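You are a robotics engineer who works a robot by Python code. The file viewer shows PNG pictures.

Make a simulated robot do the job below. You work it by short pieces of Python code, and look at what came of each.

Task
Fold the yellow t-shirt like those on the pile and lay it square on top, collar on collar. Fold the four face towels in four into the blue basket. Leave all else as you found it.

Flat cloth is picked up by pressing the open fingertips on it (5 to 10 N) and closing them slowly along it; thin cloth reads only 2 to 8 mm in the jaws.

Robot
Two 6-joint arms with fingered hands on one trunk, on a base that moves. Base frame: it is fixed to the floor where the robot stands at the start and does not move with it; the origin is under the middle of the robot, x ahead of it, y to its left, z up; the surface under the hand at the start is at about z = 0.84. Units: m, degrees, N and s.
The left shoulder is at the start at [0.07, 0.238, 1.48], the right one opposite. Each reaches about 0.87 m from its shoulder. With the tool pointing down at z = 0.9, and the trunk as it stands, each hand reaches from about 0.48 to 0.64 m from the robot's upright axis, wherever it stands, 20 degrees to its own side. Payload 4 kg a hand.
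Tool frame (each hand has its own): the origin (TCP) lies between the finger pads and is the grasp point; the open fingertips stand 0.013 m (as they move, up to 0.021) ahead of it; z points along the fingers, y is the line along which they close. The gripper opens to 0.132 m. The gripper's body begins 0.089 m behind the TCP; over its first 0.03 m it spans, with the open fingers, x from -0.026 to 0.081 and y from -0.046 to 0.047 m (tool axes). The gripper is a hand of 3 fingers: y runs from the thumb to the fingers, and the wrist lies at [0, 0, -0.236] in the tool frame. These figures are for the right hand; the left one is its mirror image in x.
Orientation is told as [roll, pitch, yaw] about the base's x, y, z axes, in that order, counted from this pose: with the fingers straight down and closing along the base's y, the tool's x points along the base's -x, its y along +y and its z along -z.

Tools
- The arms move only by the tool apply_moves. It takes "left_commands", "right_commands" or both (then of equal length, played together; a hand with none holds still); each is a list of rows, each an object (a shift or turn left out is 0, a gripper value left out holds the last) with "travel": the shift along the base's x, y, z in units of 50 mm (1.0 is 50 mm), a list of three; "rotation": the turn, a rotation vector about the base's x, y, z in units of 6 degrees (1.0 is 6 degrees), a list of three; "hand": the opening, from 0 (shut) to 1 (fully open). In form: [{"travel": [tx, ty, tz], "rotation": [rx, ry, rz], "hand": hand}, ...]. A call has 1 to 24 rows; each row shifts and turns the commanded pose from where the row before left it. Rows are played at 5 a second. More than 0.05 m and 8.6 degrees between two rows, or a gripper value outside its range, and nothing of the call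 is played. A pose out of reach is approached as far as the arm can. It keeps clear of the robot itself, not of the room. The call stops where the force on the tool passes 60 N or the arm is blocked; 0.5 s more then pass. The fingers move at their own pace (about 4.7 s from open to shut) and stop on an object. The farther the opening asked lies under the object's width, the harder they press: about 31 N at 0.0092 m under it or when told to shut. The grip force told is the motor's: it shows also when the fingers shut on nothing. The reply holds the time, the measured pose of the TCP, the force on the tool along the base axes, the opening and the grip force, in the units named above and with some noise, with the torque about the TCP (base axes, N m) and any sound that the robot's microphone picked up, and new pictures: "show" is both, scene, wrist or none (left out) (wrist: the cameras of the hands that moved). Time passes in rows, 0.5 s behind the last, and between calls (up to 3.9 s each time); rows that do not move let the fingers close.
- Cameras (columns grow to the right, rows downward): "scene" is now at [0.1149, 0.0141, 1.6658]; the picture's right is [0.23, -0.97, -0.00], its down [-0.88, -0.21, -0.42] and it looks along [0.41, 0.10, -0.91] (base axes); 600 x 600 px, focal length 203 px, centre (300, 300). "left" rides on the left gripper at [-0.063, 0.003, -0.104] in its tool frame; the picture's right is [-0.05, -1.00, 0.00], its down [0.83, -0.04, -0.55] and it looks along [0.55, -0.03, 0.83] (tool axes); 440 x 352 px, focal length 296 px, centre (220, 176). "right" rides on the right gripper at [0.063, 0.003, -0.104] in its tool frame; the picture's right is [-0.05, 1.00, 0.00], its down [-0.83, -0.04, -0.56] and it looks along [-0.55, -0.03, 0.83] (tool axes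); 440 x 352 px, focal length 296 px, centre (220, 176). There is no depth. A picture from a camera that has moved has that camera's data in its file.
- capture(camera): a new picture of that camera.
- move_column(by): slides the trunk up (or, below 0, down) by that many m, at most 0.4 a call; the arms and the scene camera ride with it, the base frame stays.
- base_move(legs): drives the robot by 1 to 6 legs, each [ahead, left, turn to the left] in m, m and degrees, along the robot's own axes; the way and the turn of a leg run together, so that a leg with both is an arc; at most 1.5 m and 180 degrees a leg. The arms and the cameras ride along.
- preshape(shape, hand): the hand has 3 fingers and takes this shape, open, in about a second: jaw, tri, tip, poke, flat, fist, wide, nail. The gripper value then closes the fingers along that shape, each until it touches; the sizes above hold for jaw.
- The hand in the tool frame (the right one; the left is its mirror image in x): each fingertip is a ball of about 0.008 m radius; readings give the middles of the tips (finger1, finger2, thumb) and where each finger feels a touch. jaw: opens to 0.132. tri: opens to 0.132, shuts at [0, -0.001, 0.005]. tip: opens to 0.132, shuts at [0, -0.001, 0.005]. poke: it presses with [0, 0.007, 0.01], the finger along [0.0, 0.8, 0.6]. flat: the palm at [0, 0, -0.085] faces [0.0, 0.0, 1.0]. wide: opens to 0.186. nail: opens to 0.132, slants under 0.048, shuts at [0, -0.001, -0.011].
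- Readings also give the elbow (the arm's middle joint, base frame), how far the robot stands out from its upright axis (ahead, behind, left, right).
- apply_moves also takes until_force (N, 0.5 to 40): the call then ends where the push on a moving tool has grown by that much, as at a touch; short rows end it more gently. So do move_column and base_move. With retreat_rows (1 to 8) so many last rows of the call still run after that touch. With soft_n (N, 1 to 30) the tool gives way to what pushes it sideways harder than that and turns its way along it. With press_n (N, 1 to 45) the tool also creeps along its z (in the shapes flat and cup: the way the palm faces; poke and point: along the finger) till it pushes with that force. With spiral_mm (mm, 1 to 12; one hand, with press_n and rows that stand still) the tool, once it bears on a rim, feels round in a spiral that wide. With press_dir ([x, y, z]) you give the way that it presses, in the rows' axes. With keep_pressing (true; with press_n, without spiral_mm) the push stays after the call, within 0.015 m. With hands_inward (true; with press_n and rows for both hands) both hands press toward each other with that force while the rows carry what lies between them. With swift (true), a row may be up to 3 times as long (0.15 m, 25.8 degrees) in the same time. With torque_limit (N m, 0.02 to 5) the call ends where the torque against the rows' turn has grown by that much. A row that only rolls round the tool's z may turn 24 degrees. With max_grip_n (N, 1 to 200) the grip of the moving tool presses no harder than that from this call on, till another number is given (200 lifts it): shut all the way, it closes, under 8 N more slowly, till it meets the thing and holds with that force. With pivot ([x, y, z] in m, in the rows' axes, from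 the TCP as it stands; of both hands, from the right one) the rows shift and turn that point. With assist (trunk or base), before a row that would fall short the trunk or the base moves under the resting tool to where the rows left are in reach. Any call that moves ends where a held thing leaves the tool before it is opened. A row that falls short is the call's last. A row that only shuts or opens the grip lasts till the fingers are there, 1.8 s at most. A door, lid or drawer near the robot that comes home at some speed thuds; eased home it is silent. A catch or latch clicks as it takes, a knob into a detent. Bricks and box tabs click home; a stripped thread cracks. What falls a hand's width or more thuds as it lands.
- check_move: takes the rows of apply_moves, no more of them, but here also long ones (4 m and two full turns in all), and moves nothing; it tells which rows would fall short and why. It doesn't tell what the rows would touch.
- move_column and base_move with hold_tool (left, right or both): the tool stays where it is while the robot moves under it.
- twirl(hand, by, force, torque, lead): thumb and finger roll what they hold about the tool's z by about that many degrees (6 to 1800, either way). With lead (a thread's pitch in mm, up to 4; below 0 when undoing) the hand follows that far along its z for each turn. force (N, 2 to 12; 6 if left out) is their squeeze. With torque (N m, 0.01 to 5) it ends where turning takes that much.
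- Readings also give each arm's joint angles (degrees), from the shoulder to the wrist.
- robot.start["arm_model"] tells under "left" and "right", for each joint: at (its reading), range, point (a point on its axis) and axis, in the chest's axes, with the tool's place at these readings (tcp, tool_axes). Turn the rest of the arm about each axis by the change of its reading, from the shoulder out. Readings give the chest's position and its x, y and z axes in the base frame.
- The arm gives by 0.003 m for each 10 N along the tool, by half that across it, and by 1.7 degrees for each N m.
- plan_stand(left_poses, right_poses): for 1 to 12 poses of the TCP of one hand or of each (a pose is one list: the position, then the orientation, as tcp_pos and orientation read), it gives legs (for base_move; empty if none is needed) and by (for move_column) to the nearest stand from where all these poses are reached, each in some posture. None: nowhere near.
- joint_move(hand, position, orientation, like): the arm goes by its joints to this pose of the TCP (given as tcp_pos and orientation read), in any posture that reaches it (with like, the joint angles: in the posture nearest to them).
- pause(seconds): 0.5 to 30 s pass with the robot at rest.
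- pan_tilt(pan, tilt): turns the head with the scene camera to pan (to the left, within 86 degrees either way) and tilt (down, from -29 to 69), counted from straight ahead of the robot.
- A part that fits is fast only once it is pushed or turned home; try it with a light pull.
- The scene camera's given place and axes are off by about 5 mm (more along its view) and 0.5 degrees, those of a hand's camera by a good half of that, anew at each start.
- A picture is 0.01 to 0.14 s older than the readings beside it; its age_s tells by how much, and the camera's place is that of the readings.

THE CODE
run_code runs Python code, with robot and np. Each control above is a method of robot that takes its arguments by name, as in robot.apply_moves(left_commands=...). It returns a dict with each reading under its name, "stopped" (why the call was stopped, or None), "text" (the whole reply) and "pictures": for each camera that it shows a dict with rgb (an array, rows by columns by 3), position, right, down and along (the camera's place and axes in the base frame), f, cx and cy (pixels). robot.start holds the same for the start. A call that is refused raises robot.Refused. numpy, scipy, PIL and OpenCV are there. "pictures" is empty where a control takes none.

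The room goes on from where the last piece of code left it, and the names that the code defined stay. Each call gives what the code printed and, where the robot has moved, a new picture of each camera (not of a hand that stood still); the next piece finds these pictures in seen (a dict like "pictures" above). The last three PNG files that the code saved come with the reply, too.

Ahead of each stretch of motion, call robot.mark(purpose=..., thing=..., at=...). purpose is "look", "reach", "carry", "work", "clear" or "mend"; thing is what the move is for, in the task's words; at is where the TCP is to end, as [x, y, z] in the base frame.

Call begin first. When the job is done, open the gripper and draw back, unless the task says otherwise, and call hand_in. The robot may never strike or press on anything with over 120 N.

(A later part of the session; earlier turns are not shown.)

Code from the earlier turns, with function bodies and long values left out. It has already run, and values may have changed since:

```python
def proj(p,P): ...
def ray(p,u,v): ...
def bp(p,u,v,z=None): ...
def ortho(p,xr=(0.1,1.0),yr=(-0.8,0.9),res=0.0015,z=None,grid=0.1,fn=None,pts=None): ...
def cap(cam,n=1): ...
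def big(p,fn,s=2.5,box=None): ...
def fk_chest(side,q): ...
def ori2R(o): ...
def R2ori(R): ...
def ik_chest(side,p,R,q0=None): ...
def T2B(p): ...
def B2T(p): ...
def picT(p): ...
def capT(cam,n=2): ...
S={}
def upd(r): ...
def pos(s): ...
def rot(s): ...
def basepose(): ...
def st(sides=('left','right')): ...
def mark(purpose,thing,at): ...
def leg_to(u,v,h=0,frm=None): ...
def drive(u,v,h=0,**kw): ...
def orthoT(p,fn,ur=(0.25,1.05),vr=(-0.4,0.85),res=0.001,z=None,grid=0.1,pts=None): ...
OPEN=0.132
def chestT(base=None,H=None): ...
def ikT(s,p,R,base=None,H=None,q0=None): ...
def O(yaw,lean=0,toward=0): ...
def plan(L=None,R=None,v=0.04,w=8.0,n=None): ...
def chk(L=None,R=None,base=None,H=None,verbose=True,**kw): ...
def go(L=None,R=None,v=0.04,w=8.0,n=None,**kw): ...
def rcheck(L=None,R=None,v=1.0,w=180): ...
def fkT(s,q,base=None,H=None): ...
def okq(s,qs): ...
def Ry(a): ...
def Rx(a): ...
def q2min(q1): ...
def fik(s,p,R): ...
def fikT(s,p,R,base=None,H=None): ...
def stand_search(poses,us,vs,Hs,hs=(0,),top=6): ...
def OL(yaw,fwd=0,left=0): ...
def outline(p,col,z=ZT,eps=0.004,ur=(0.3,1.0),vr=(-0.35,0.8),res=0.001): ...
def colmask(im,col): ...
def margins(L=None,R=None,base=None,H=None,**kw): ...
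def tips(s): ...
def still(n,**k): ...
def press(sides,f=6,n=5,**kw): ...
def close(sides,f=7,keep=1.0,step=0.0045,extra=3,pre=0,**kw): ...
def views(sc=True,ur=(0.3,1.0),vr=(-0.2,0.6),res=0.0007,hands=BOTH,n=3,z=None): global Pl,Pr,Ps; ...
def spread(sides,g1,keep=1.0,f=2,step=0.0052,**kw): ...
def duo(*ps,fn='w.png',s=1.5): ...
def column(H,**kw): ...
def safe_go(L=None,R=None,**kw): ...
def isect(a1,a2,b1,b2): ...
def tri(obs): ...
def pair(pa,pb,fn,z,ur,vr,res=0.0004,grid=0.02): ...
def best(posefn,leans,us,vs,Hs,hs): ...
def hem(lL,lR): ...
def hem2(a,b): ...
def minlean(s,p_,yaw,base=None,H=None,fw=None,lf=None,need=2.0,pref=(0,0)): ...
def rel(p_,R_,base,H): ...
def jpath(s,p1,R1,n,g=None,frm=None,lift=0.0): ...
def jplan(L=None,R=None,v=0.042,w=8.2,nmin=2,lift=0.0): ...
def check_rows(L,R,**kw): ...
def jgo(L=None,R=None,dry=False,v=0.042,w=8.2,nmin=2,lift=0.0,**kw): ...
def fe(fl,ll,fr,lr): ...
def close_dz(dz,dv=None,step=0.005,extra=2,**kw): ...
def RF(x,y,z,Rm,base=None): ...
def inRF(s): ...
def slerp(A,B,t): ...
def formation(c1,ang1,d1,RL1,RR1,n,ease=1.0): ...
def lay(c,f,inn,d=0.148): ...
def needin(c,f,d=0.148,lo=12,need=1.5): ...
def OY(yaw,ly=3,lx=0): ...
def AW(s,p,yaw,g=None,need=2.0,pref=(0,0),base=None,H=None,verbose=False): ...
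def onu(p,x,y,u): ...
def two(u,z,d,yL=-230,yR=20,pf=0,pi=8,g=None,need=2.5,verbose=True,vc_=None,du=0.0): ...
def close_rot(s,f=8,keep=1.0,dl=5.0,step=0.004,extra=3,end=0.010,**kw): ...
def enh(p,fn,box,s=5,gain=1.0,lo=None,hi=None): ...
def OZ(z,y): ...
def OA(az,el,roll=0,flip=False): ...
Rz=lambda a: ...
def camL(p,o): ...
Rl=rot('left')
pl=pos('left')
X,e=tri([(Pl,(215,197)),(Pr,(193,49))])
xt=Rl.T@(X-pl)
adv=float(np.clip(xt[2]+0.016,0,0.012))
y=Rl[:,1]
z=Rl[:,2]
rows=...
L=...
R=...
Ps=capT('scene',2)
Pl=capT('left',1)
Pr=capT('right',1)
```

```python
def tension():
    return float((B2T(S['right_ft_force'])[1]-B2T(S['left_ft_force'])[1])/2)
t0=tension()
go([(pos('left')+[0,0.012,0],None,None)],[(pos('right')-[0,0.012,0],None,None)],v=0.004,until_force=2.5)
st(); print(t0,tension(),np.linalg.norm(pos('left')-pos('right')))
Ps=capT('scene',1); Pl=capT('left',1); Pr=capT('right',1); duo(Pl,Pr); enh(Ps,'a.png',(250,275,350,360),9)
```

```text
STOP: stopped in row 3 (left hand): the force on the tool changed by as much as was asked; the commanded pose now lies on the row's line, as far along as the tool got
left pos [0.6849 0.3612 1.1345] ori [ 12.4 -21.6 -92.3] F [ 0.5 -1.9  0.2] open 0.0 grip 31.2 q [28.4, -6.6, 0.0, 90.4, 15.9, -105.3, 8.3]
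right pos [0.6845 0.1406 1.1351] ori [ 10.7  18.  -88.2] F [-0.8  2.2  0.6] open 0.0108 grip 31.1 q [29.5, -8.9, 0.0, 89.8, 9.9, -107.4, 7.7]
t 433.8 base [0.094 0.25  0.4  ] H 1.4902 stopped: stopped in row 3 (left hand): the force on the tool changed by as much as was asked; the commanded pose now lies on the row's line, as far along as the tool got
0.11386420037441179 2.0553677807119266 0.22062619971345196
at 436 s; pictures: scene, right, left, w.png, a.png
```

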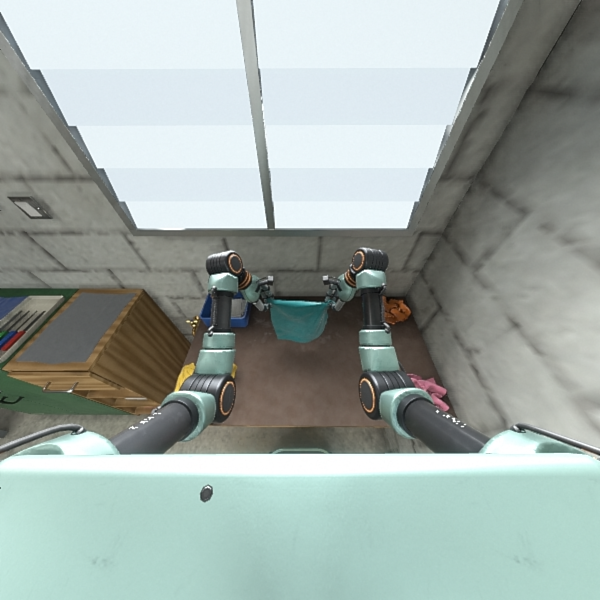

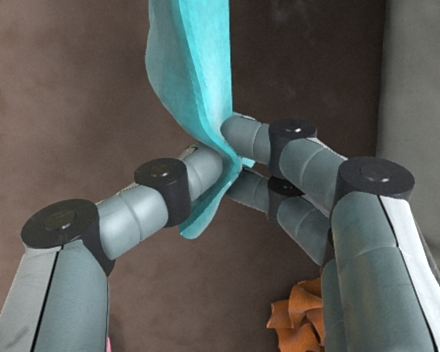

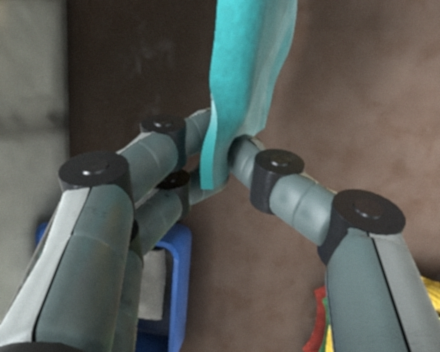

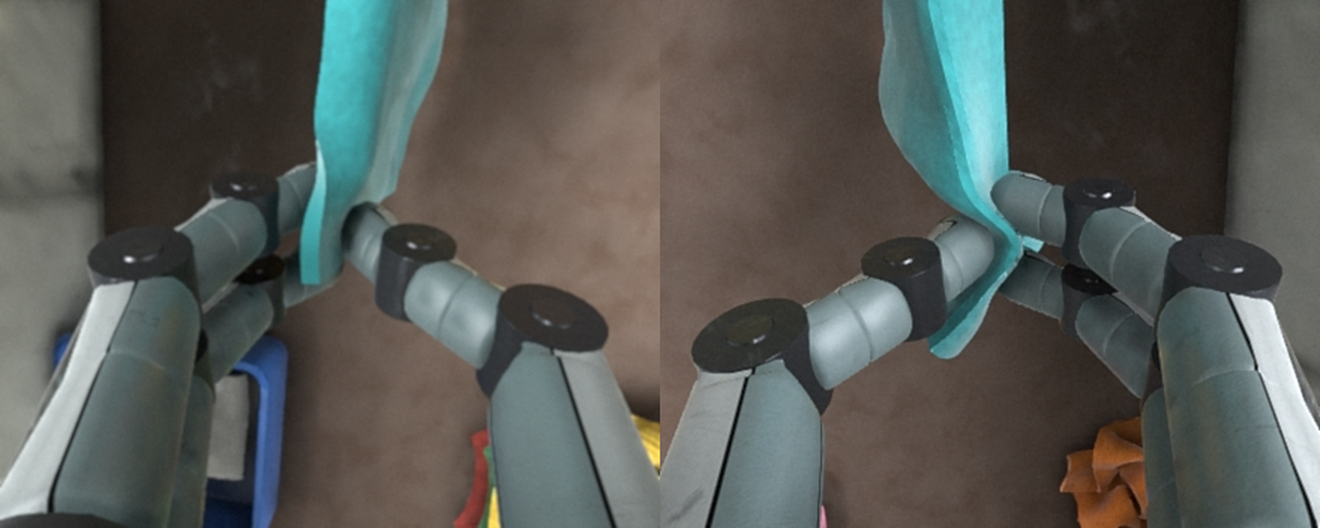

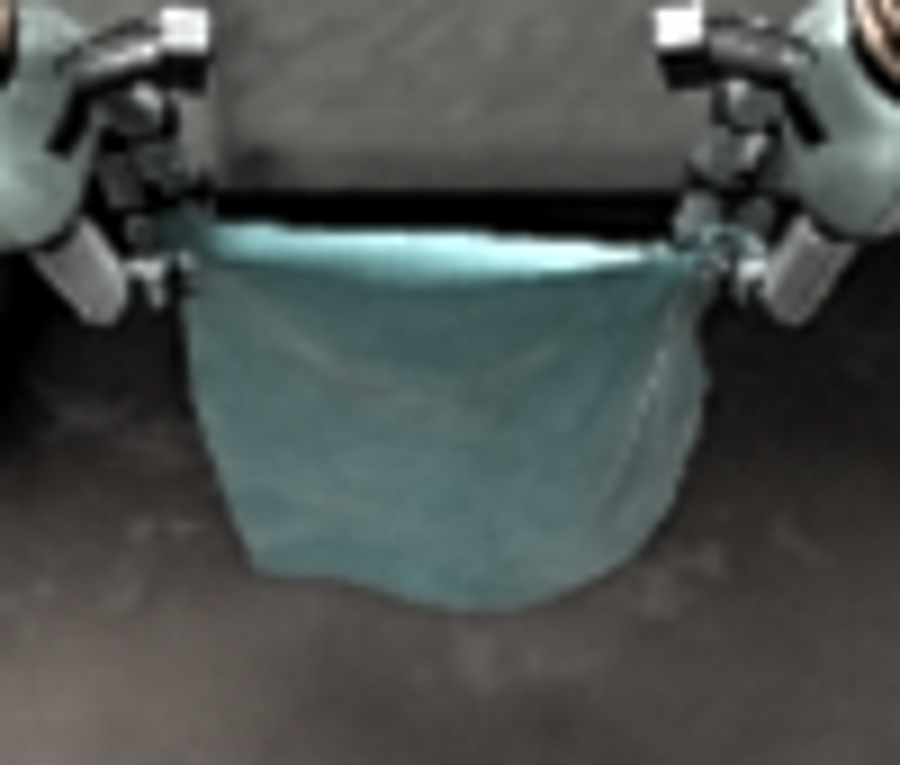

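```python
def pairw(u,z,d,c,dzr=0.0,dur=0.0,pf=4,pi=16,yL=-90,yR=-90,need=2.5):
    return AW('left',(u,c+d,z),yL,None,pref=(pf,-pi-4),need=need,verbose=True),AW('right',(u+dur,c-d,z+dzr),yR,None,pref=(pf,pi),need=need,verbose=True)
W=[pairw(0.678,1.105,0.1085,0.251,-0.010,pf=10),pairw(0.63,1.072,0.1085,0.251,-0.012,pf=8),pairw(0.565,1.005,0.1085,0.251,-0.012,pf=6,pi=20),pairw(0.505,0.94,0.1085,0.251,-0.012,pf=4,pi=22)]
L=[w[0] for w in W]; R=[w[1] for w in W]
print(rcheck(L,R)['text'],margins(L,R))
mark('work','teal face towel',R[-1][0])
safe_go(L,R,v=0.025)
st(); views(ur=(0.42,0.78),vr=(0.05,0.47),res=0.0005)
pair(Pl,Pr,'p.png',0.843,(0.46,0.72),(0.08,0.44),0.0005)
```

```text
left [0.678 0.36  1.105] -90 10 -20
right [0.678 0.143 1.095] -90 10 18
left [0.63  0.36  1.072] -90 8 -24
right [0.63  0.143 1.06 ] -90 4 22
left [0.565 0.36  1.005] -90 6 -24
right [0.565 0.143 0.993] -90 6 24
left [0.505 0.36  0.94 ] -90 4 -26
right [0.505 0.143 0.928] -90 4 24
every row is in reach
left fingertips at the last pose, as now bent (base frame): [[0.583, 0.206, 0.94], [0.587, 0.227, 0.93], [0.571, 0.22, 0.936]]
right fingertips at the last pose, as now bent (base frame): [[0.537, 0.02, 0.93], [0.531, -0.002, 0.921], [0.518, 0.012, 0.927]] {'left': (3.0, 6, 10), 'right': (2.5, 1, 10)}
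left pos [0.5047 0.3595 0.9407] ori [  4.3 -25.8 -91.1] F [ 0.5 -0.9  0.2] open 0.0 grip 31.4 q [-4.4, -4.7, 0.0, 96.9, 21.2, -88.7, -0.7]
right pos [0.5047 0.1422 0.9278] ori [  4.2  23.9 -89.2] F [-0.2  1.2  0.9] open 0.0103 grip 30.7 q [-4.6, -6.1, 0.0, 95.3, 17.9, -86.7, -0.8]
t 441.4 base [0.094 0.25  0.4  ] H 1.4902 stopped: None
at 441 s; pictures: scene, right, left, o0.png, w.png, p.png
```

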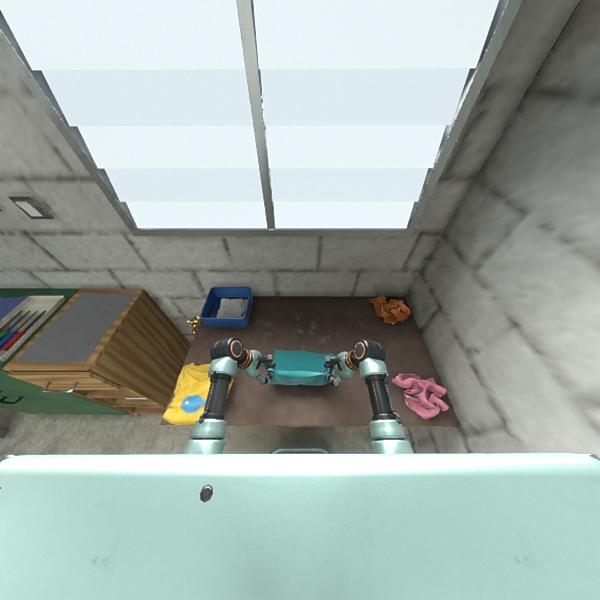

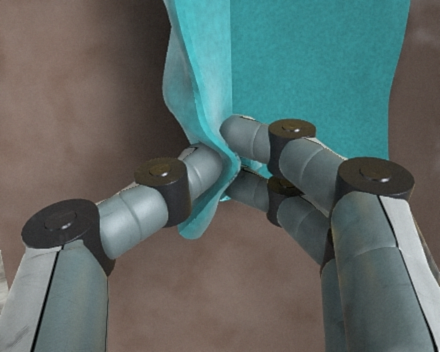

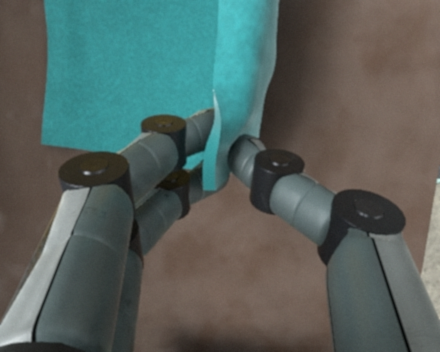

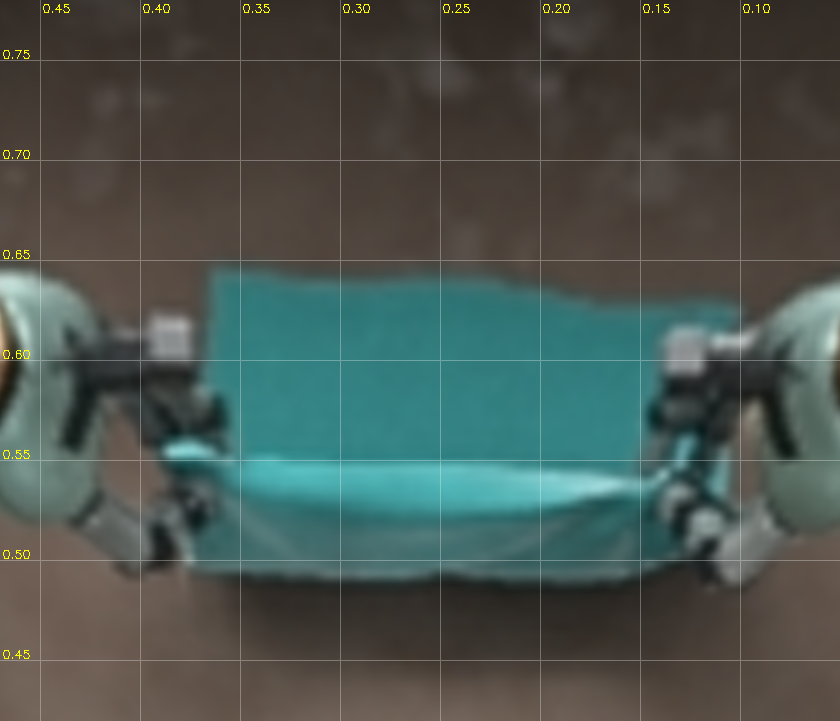

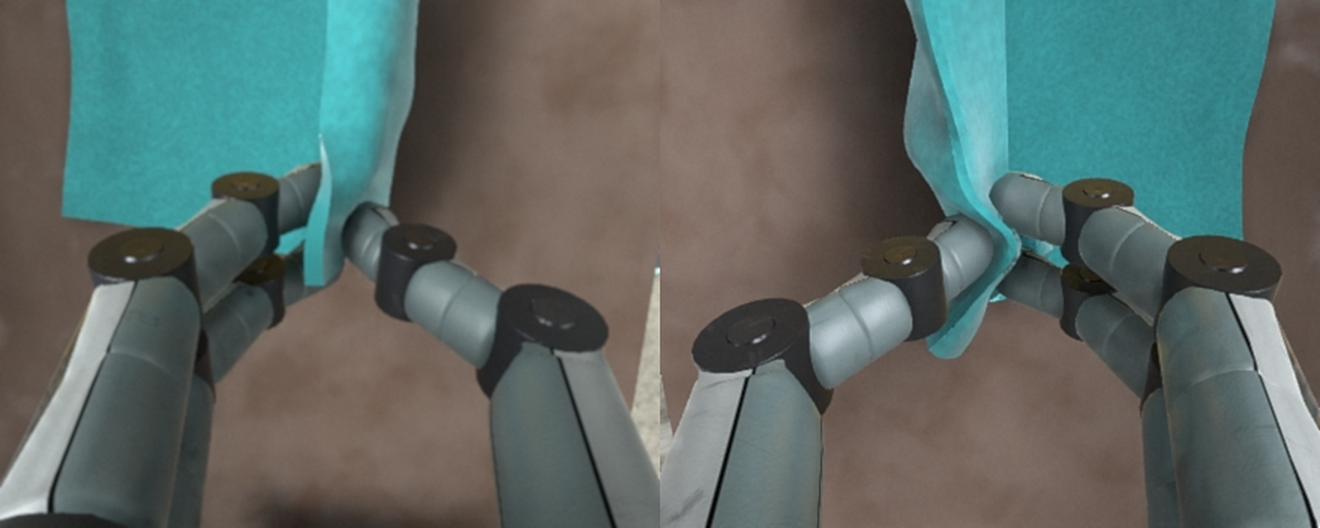

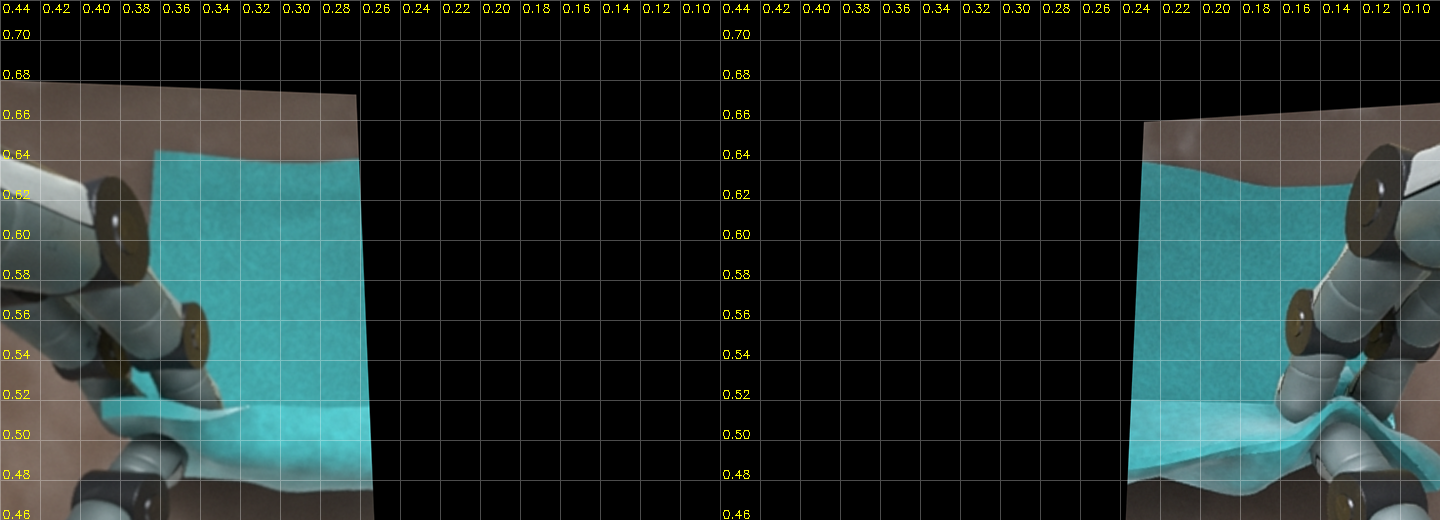

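```python
L=[AW('left',(0.555,0.356,0.925),-90,pref=(-4,-20),verbose=True),AW('left',(0.598,0.353,0.902),-92,pref=(-8,-14),verbose=True),AW('left',(0.621,0.351,0.876),-94,pref=(-10,-10),verbose=True)]
R=[AW('right',(0.535,0.139,0.912),-90,pref=(2,20),verbose=True),AW('right',(0.565,0.137,0.894),-92,pref=(2,16),verbose=True),AW('right',(0.581,0.135,0.876),-94,pref=(2,12),verbose=True)]
print(rcheck(L,R)['text'],margins(L,R))
safe_go(L,R,v=0.018)
st(); views(ur=(0.44,0.72),vr=(0.05,0.43),res=0.0004)
pair(Pl,Pr,'p.png',0.846,(0.46,0.70),(0.08,0.40),0.0005)
```

```text
left [0.555 0.356 0.925] -90 -4 -20
left [0.598 0.353 0.902] -92 -8 -14
left [0.621 0.351 0.876] -94 -10 -12
right [0.535 0.139 0.912] -90 2 20
right [0.565 0.137 0.894] -92 2 18
right [0.581 0.135 0.876] -94 2 16
every row is in reach
left fingertips at the last pose, as now bent (base frame): [[0.692, 0.169, 0.872], [0.697, 0.192, 0.867], [0.682, 0.185, 0.872]]
right fingertips at the last pose, as now bent (base frame): [[0.61, -0.007, 0.876], [0.602, -0.029, 0.87], [0.59, -0.014, 0.875]] {'left': (1.4, 2, 5), 'right': (2.1, 1, 5)}
left pos [0.6222 0.3509 0.8763] ori [ -9.1 -12.8 -92.8] F [ 0.1 -1.8  0.6] open 0.0 grip 30.8 q [38.4, -8.2, 0.0, 27.2, 6.9, -74.6, -0.9]
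right pos [0.582  0.1345 0.8764] ori [  1.   16.1 -93.8] F [0.2 1.4 0.7] open 0.0101 grip 31.3 q [12.5, -7.0, 0.0, 67.9, 9.3, -77.9, 3.8]
t 444.2 base [0.094 0.25  0.4  ] H 1.4902 stopped: None
at 444 s; pictures: scene, right, left, o0.png, w.png, p.png
```

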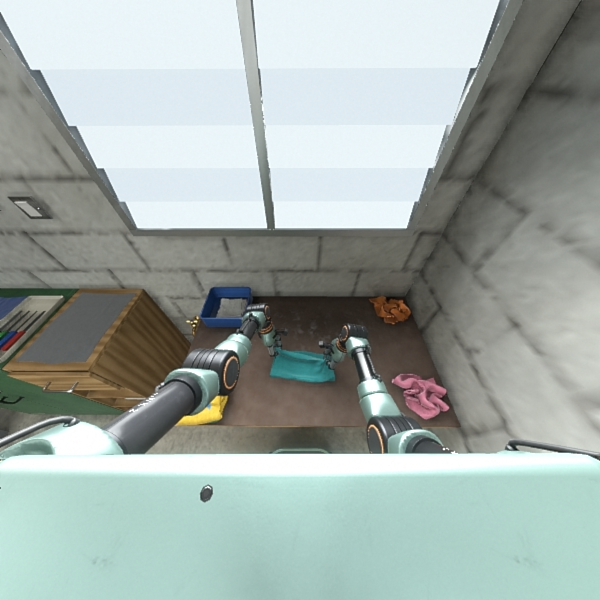

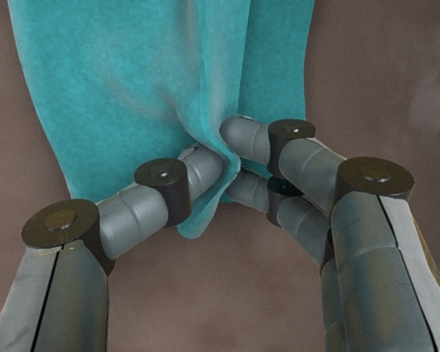

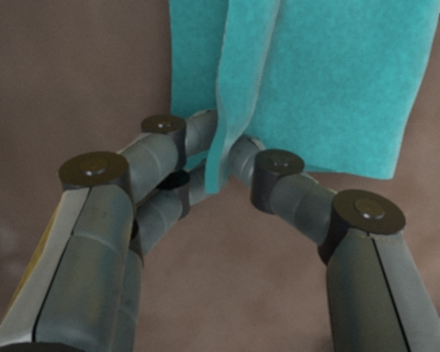

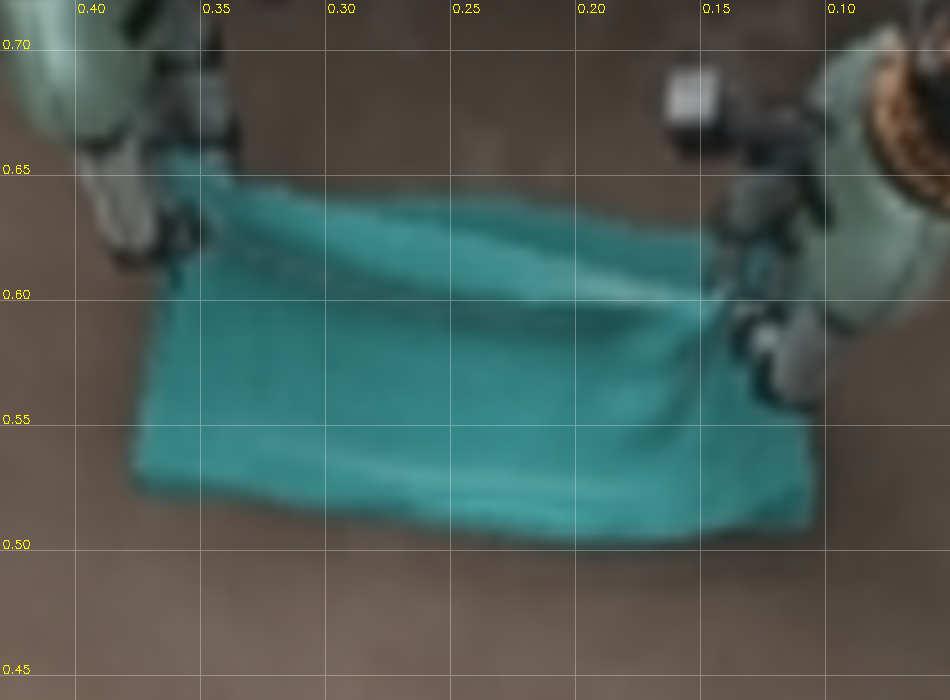

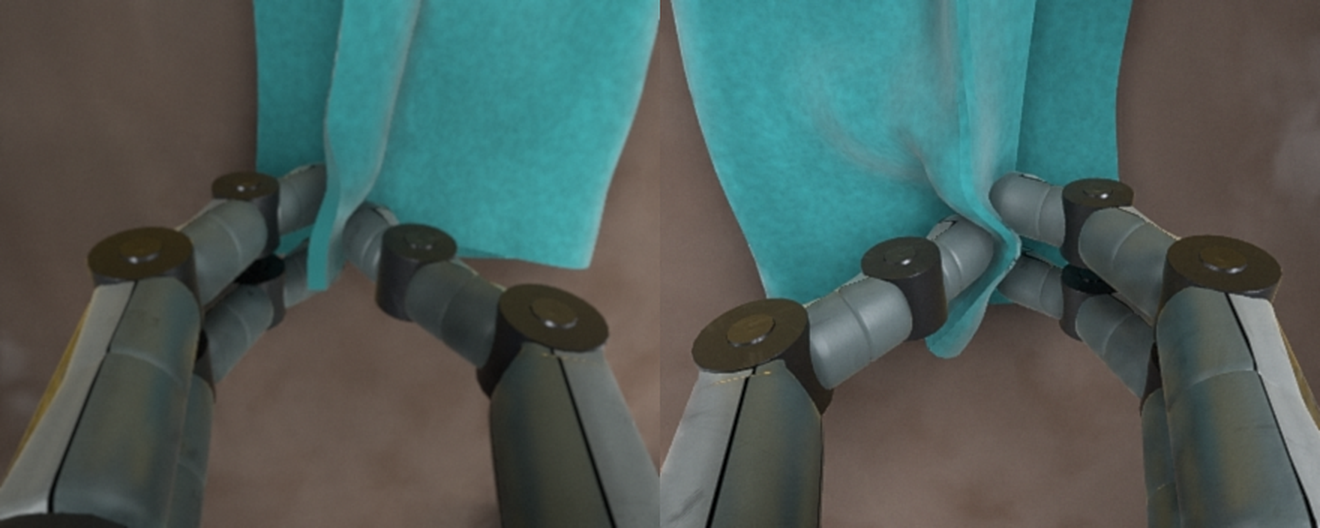

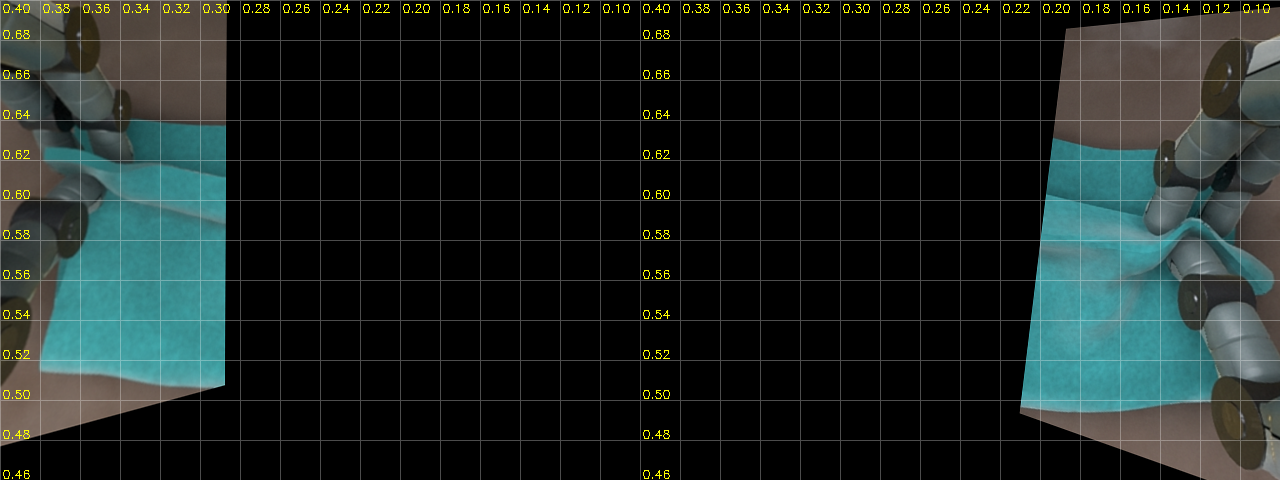

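```python
mark('clear','teal face towel',(0.56,0.07,1.0))
go([((0.622,0.350,0.867),None,None)],[((0.583,0.136,0.868),None,None)],v=0.012)
go([((0.630,0.350,0.870),None,0.026)],[((0.594,0.136,0.870),None,0.034)],n=4)
L=[((0.632,0.354,0.892),None,0.031),AW('left',(0.61,0.375,0.925),-135,g=0.033,pref=(-2,-8)),AW('left',(0.585,0.385,0.93),-184,g=0.034,pref=(0,-10))]
R=[((0.596,0.132,0.892),None,0.038),AW('right',(0.58,0.10,0.95),-92,g=0.04,pref=(4,12)),AW('right',(0.56,0.075,1.0),-90,g=0.04,pref=(8,10))]
safe_go(L,R,v=[0.02,0.035,0.035])
st(); views(ur=(0.44,0.72),vr=(0.05,0.43),res=0.0004)
orthoT(Pl,'b.png',ur=(0.48,0.68),vr=(0.2,0.42),res=0.0003,grid=0.02,z=0.846)
```

```text
left pos [0.5833 0.3854 0.931 ] ori [ 12.4  -0.9 175.6] F [ 0.5 -0.4 -0.3] open 0.0343 grip 0.1 q [14.4, -7.1, 0.0, 76.0, 5.5, -91.9, -92.6]
right pos [0.5587 0.075  1.0004] ori [  8.1   9.9 -89.3] F [-0.7 -0.2  0.3] open 0.0393 grip 0.0 q [2.8, -4.5, 0.0, 103.4, 5.4, -98.0, 1.3]
t 449.9 base [0.094 0.25  0.4  ] H 1.4904 stopped: None
at 450 s; pictures: scene, right, left, o0.png, w.png, b.png
```

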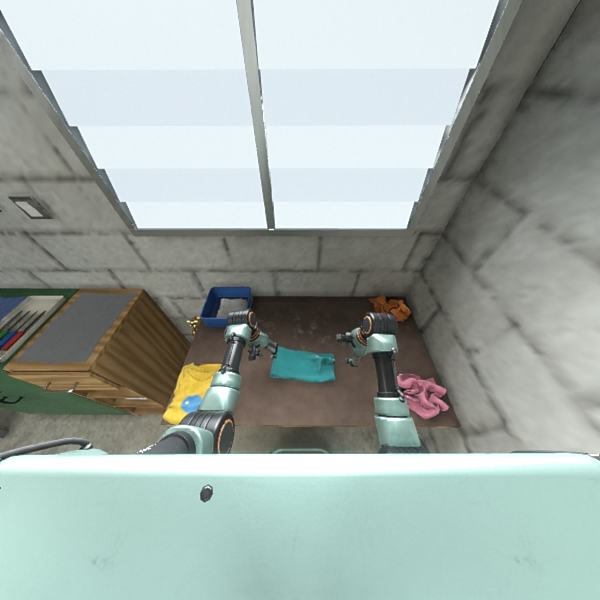

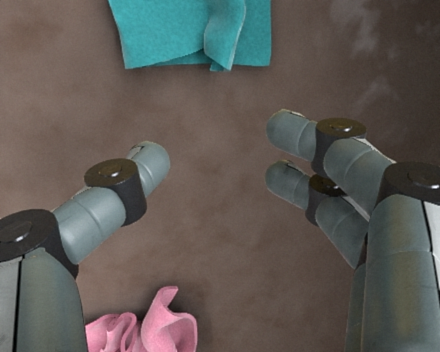

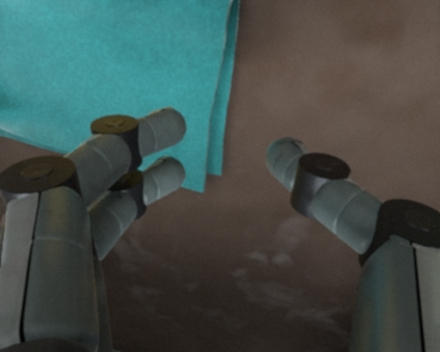

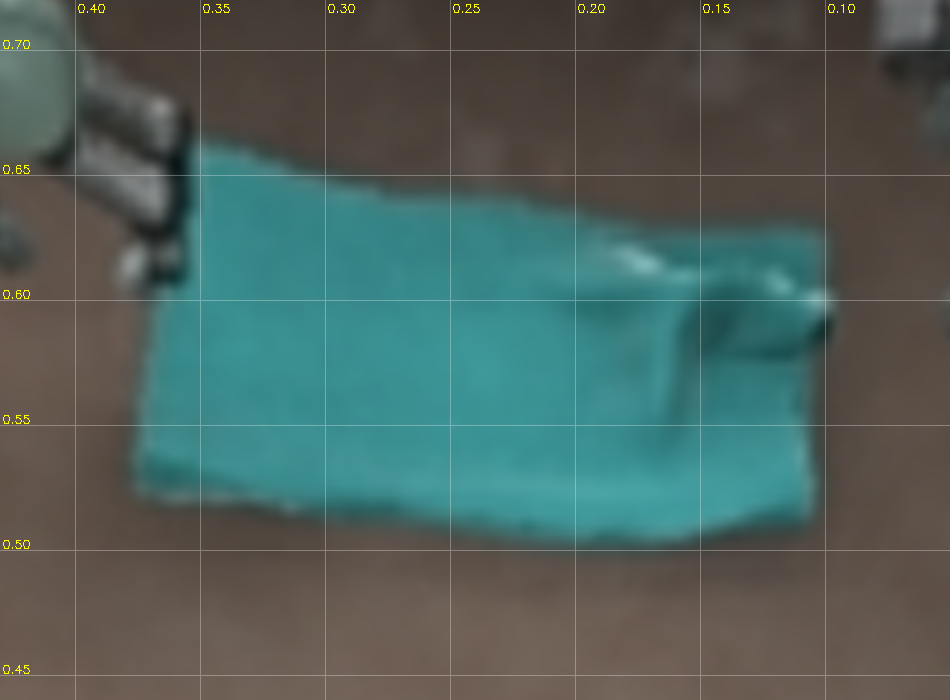

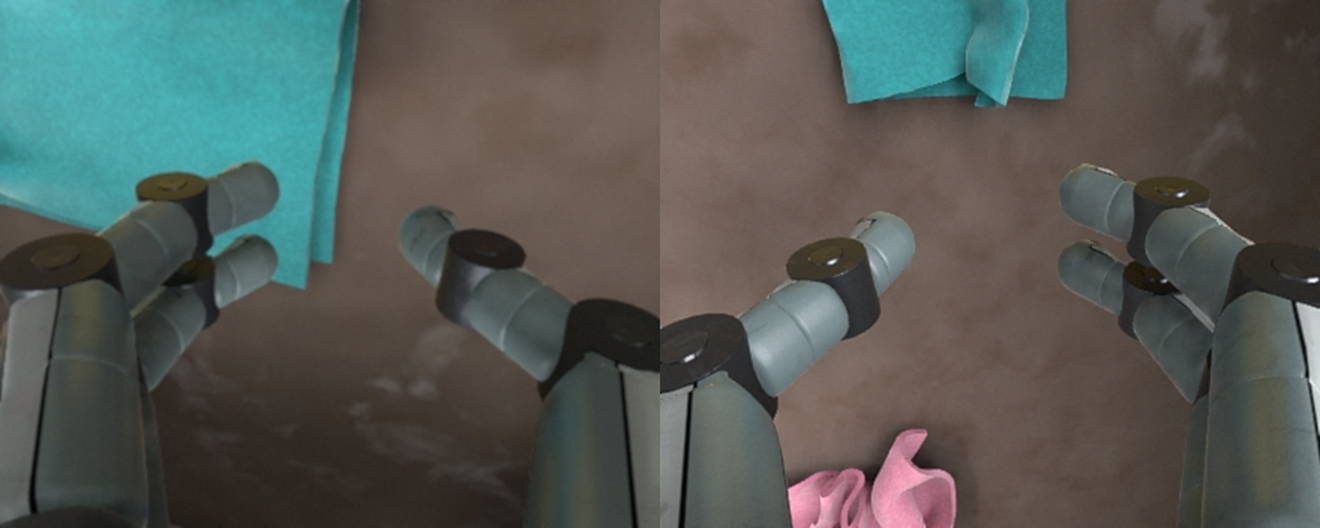

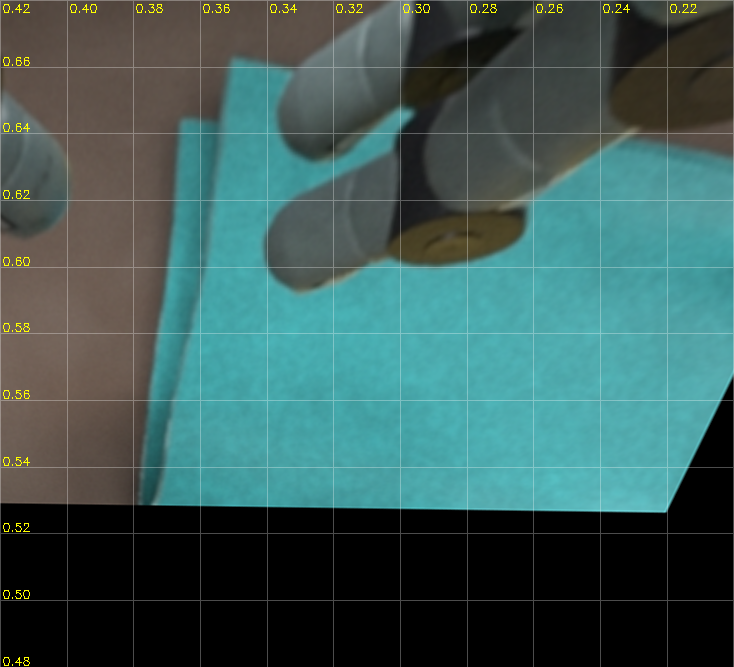

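```python
Pr=capT('right',6); enh(Pr,'a.png',(100,0,300,100),6)
Ps=capT('scene',8); enh(Ps,'b.png',(300,340,345,390),18)
for z in (0.846,0.865): print(z,[bp(Pr,x,y,z)[:2].round(3) for x,y in ((231,70),(211,70),(205,50),(245,5),(208,15),(270,66),(125,68))])
```

```text
0.846 [array([0.59 , 0.098]), array([0.572, 0.099]), array([0.569, 0.115]), array([0.603, 0.146]), array([0.573, 0.141]), array([0.624, 0.099]), array([0.502, 0.106])]
0.865 [array([0.587, 0.099]), array([0.571, 0.1  ]), array([0.567, 0.115]), array([0.599, 0.144]), array([0.571, 0.139]), array([0.619, 0.1  ]), array([0.505, 0.107])]
at 450 s; pictures: a.png, b.png
```

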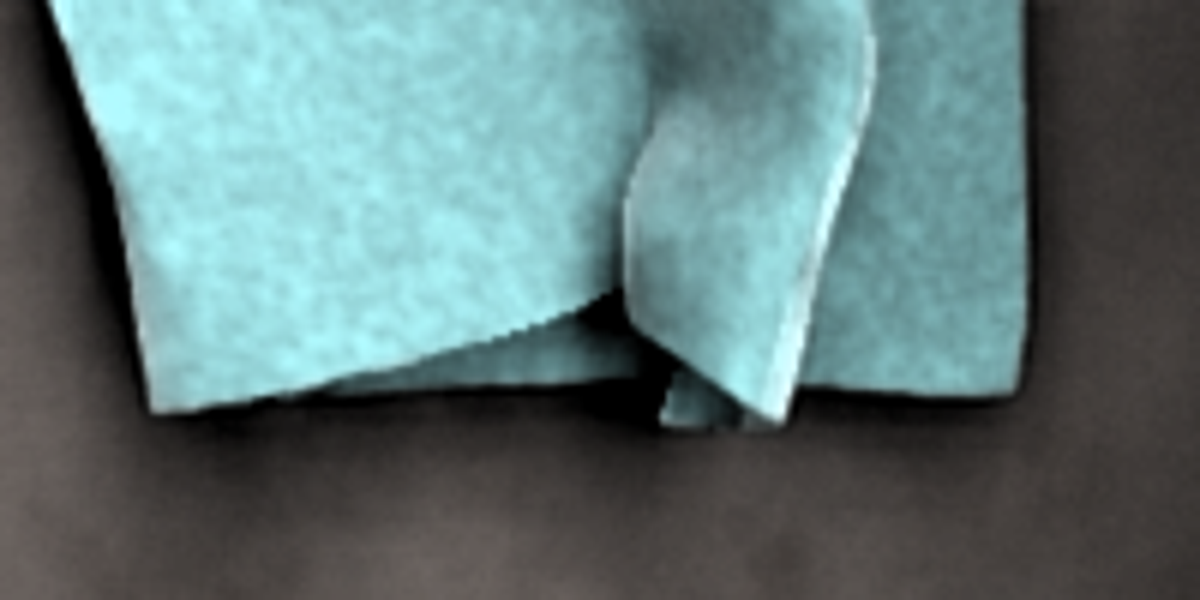

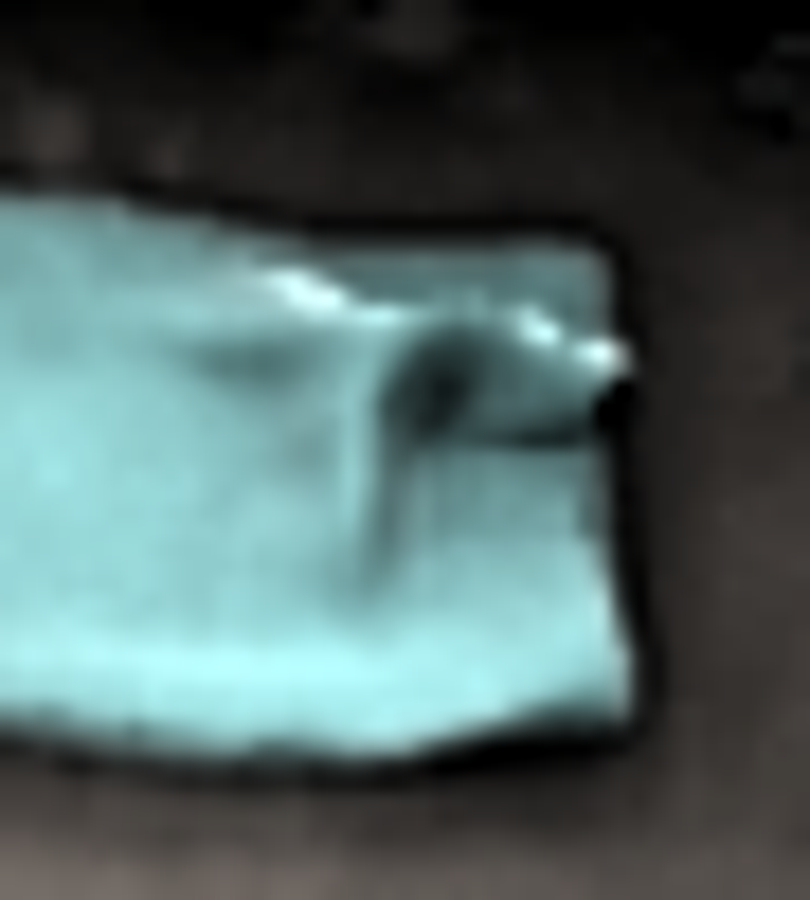

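```python
mark('mend','teal face towel',(0.585,0.118,0.865))
R=[AW('right',(0.583,0.112,0.91),-100,g=0.034,pref=(-6,10),verbose=True),AW('right',(0.583,0.117,0.865),-100,g=0.034,pref=(-6,10),need=1.5,verbose=True)]
safe_go(None,R,v=[0.035,0.02])
print(tips('right').round(3)); P1=capT('right',1)
close(['right'],0,keep=0.0,step=0.006,extra=2)
st(['right']); Pr=capT('right',1); duo(P1,Pr)
```

```text
right [0.583 0.112 0.91 ] -100 -6 10
right [0.583 0.117 0.865] -100 -6 10
[[0.61  0.126 0.858]
 [0.606 0.103 0.855]
 [0.558 0.122 0.865]]
right pos [0.5838 0.1169 0.865 ] ori [  -8.1    8.9 -100.6] F [ 0.6 -0.3  0.4] open 0.0108 grip 30.5 q [21.1, -6.8, 0.0, 54.3, 4.2, -81.3, 12.2]
t 453.9 base [0.094 0.25  0.4  ] H 1.4904 stopped: None
at 454 s; pictures: scene, right, w.png
```

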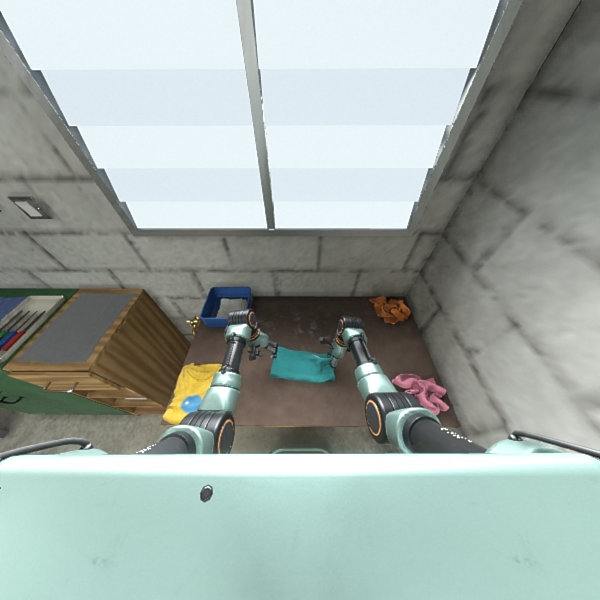

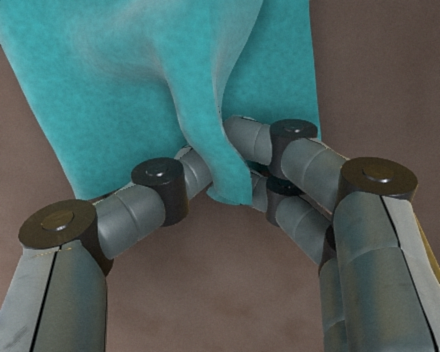

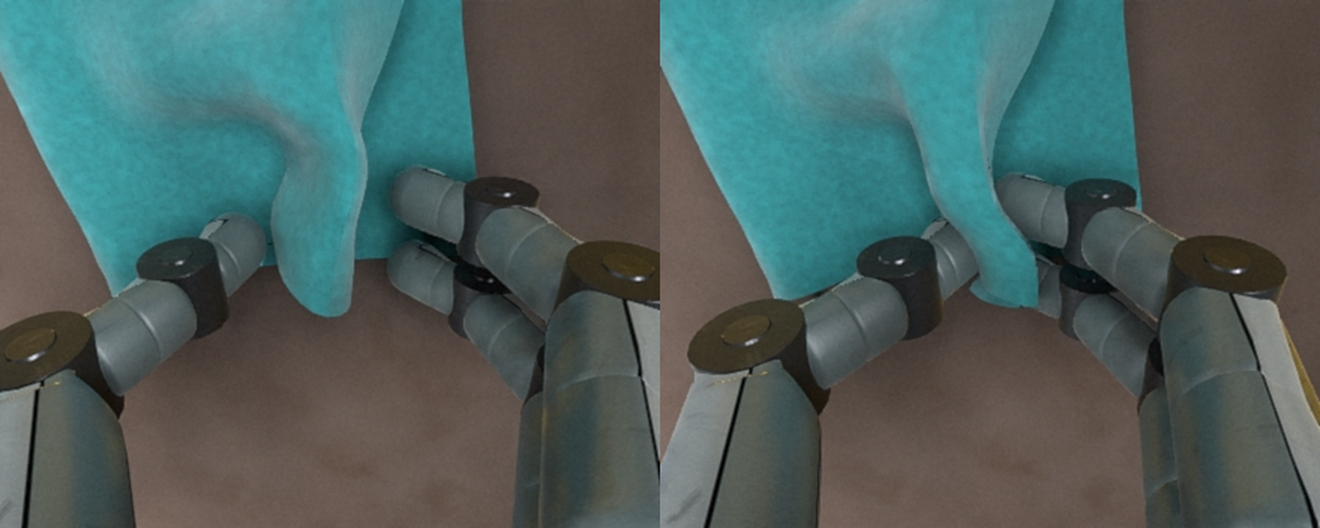

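```python
R=[AW('right',(0.588,0.116,0.885),-100,pref=(6,12),verbose=True),AW('right',(0.61,0.115,0.89),-98,pref=(36,16),verbose=True)]
safe_go(None,R,v=0.015)
st(['right']); Pr=capT('right',2); enh(Pr,'a.png',(60,0,380,260),3); Ps=capT('scene',4); enh(Ps,'b.png',(300,335,350,390),16); Pl=capT('left',1)
```

```text
right [0.588 0.116 0.885] -100 6 12
right [0.61  0.115 0.89 ] -98 36 16
right pos [0.6102 0.1149 0.8902] ori [ 35.1  19.3 -92. ] F [-2.5  0.8  0.9] open 0.0087 grip 30.4 q [-5.1, -6.4, 0.0, 82.6, 14.3, -42.0, -1.9]
t 455.6 base [0.094 0.25  0.4  ] H 1.4904 stopped: None
at 456 s; pictures: scene, right, a.png, b.png
```

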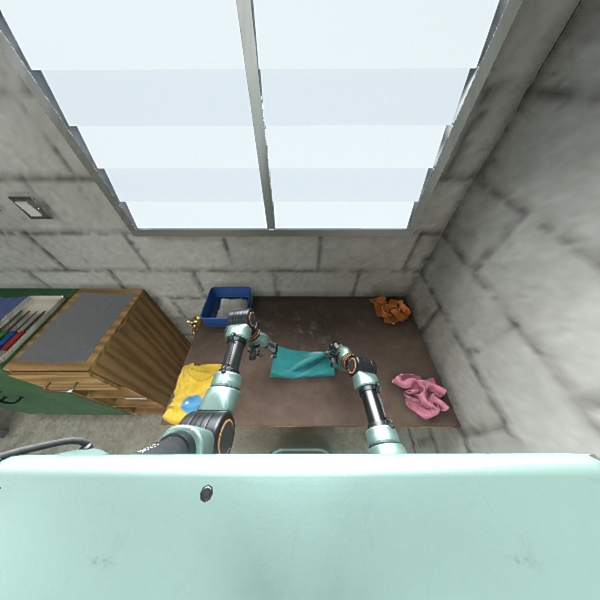

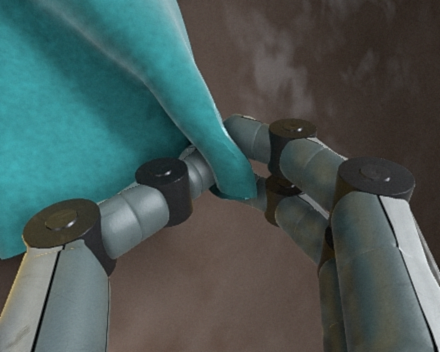

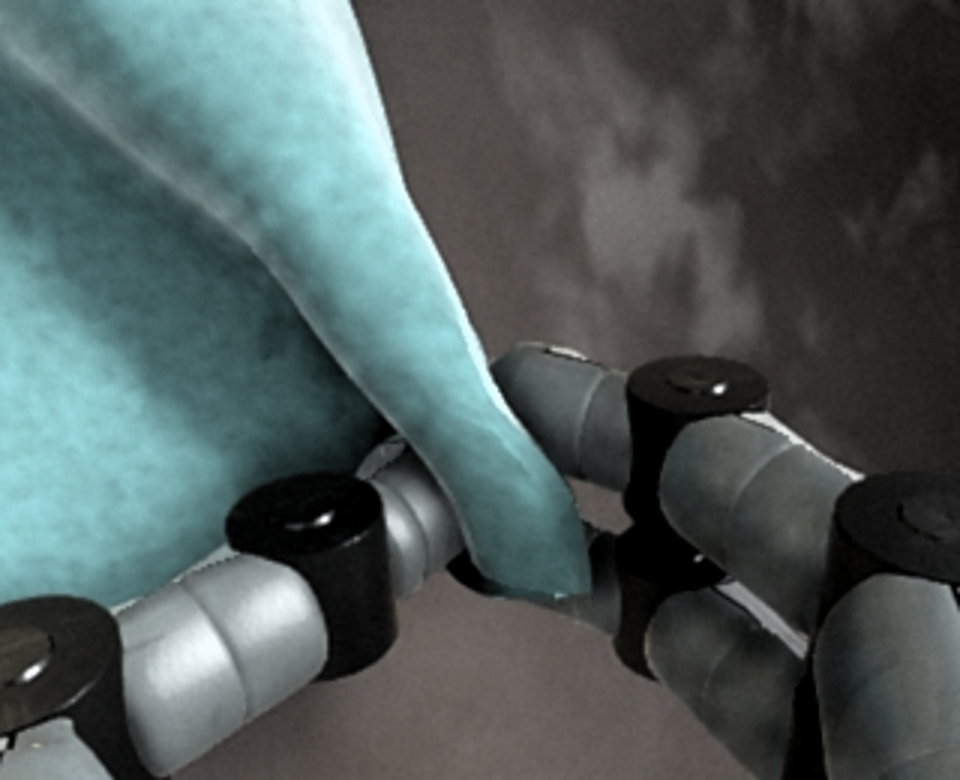

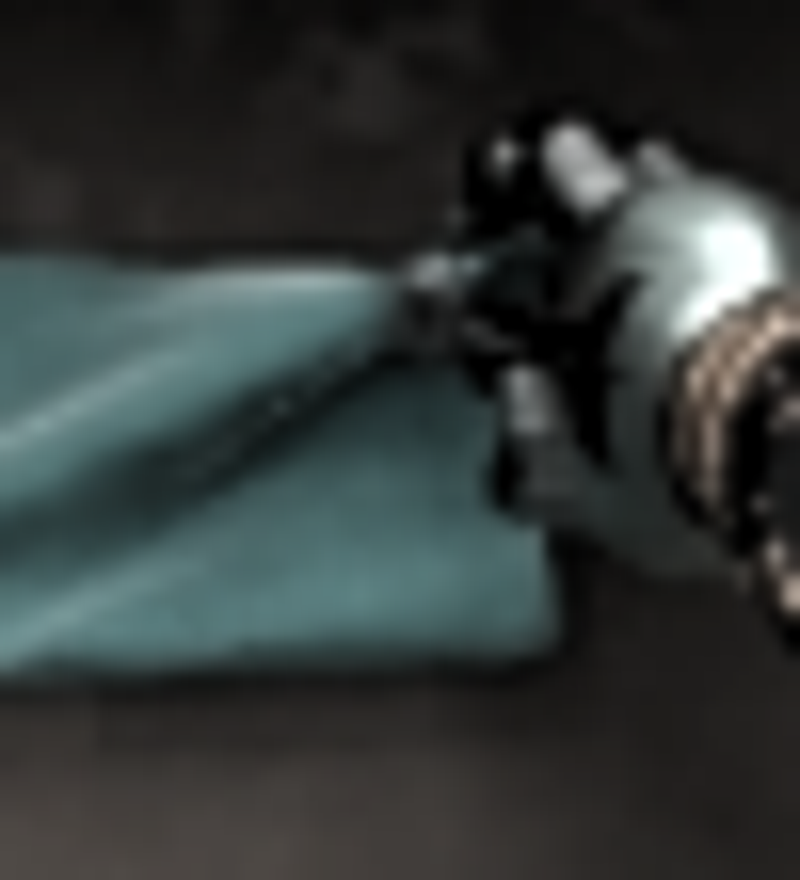

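```python
R=[AW('right',(0.562,0.119,0.888),-98,pref=(28,18),verbose=True)]
safe_go(None,R,v=0.015)
Ps=capT('scene',3); orthoT(Ps,'a.png',ur=(0.44,0.72),vr=(0.05,0.43),res=0.0005,grid=0.05)
R=[((0.574,0.119,0.894),None,0.04)]
go(None,R,n=5)
R=[((0.582,0.115,0.915),None,None),AW('right',(0.575,0.09,0.96),-92,pref=(14,12)),AW('right',(0.56,0.075,1.0),-90,g=0.04,pref=(8,10))]
safe_go(None,R,v=0.03)
st(['right']); views(ur=(0.44,0.72),vr=(0.05,0.43),res=0.0004)
```

```text
right [0.562 0.119 0.888] -98 28 18
right pos [0.5599 0.075  1.0012] ori [  8.4   9.8 -89.2] F [-1.   0.2  0.5] open 0.0407 grip 0.2 q [2.7, -4.7, 0.0, 103.6, 5.2, -97.8, 1.2]
t 459.9 base [0.094 0.25  0.4  ] H 1.4904 stopped: None
at 460 s; pictures: scene, right, a.png, o0.png, w.png
```

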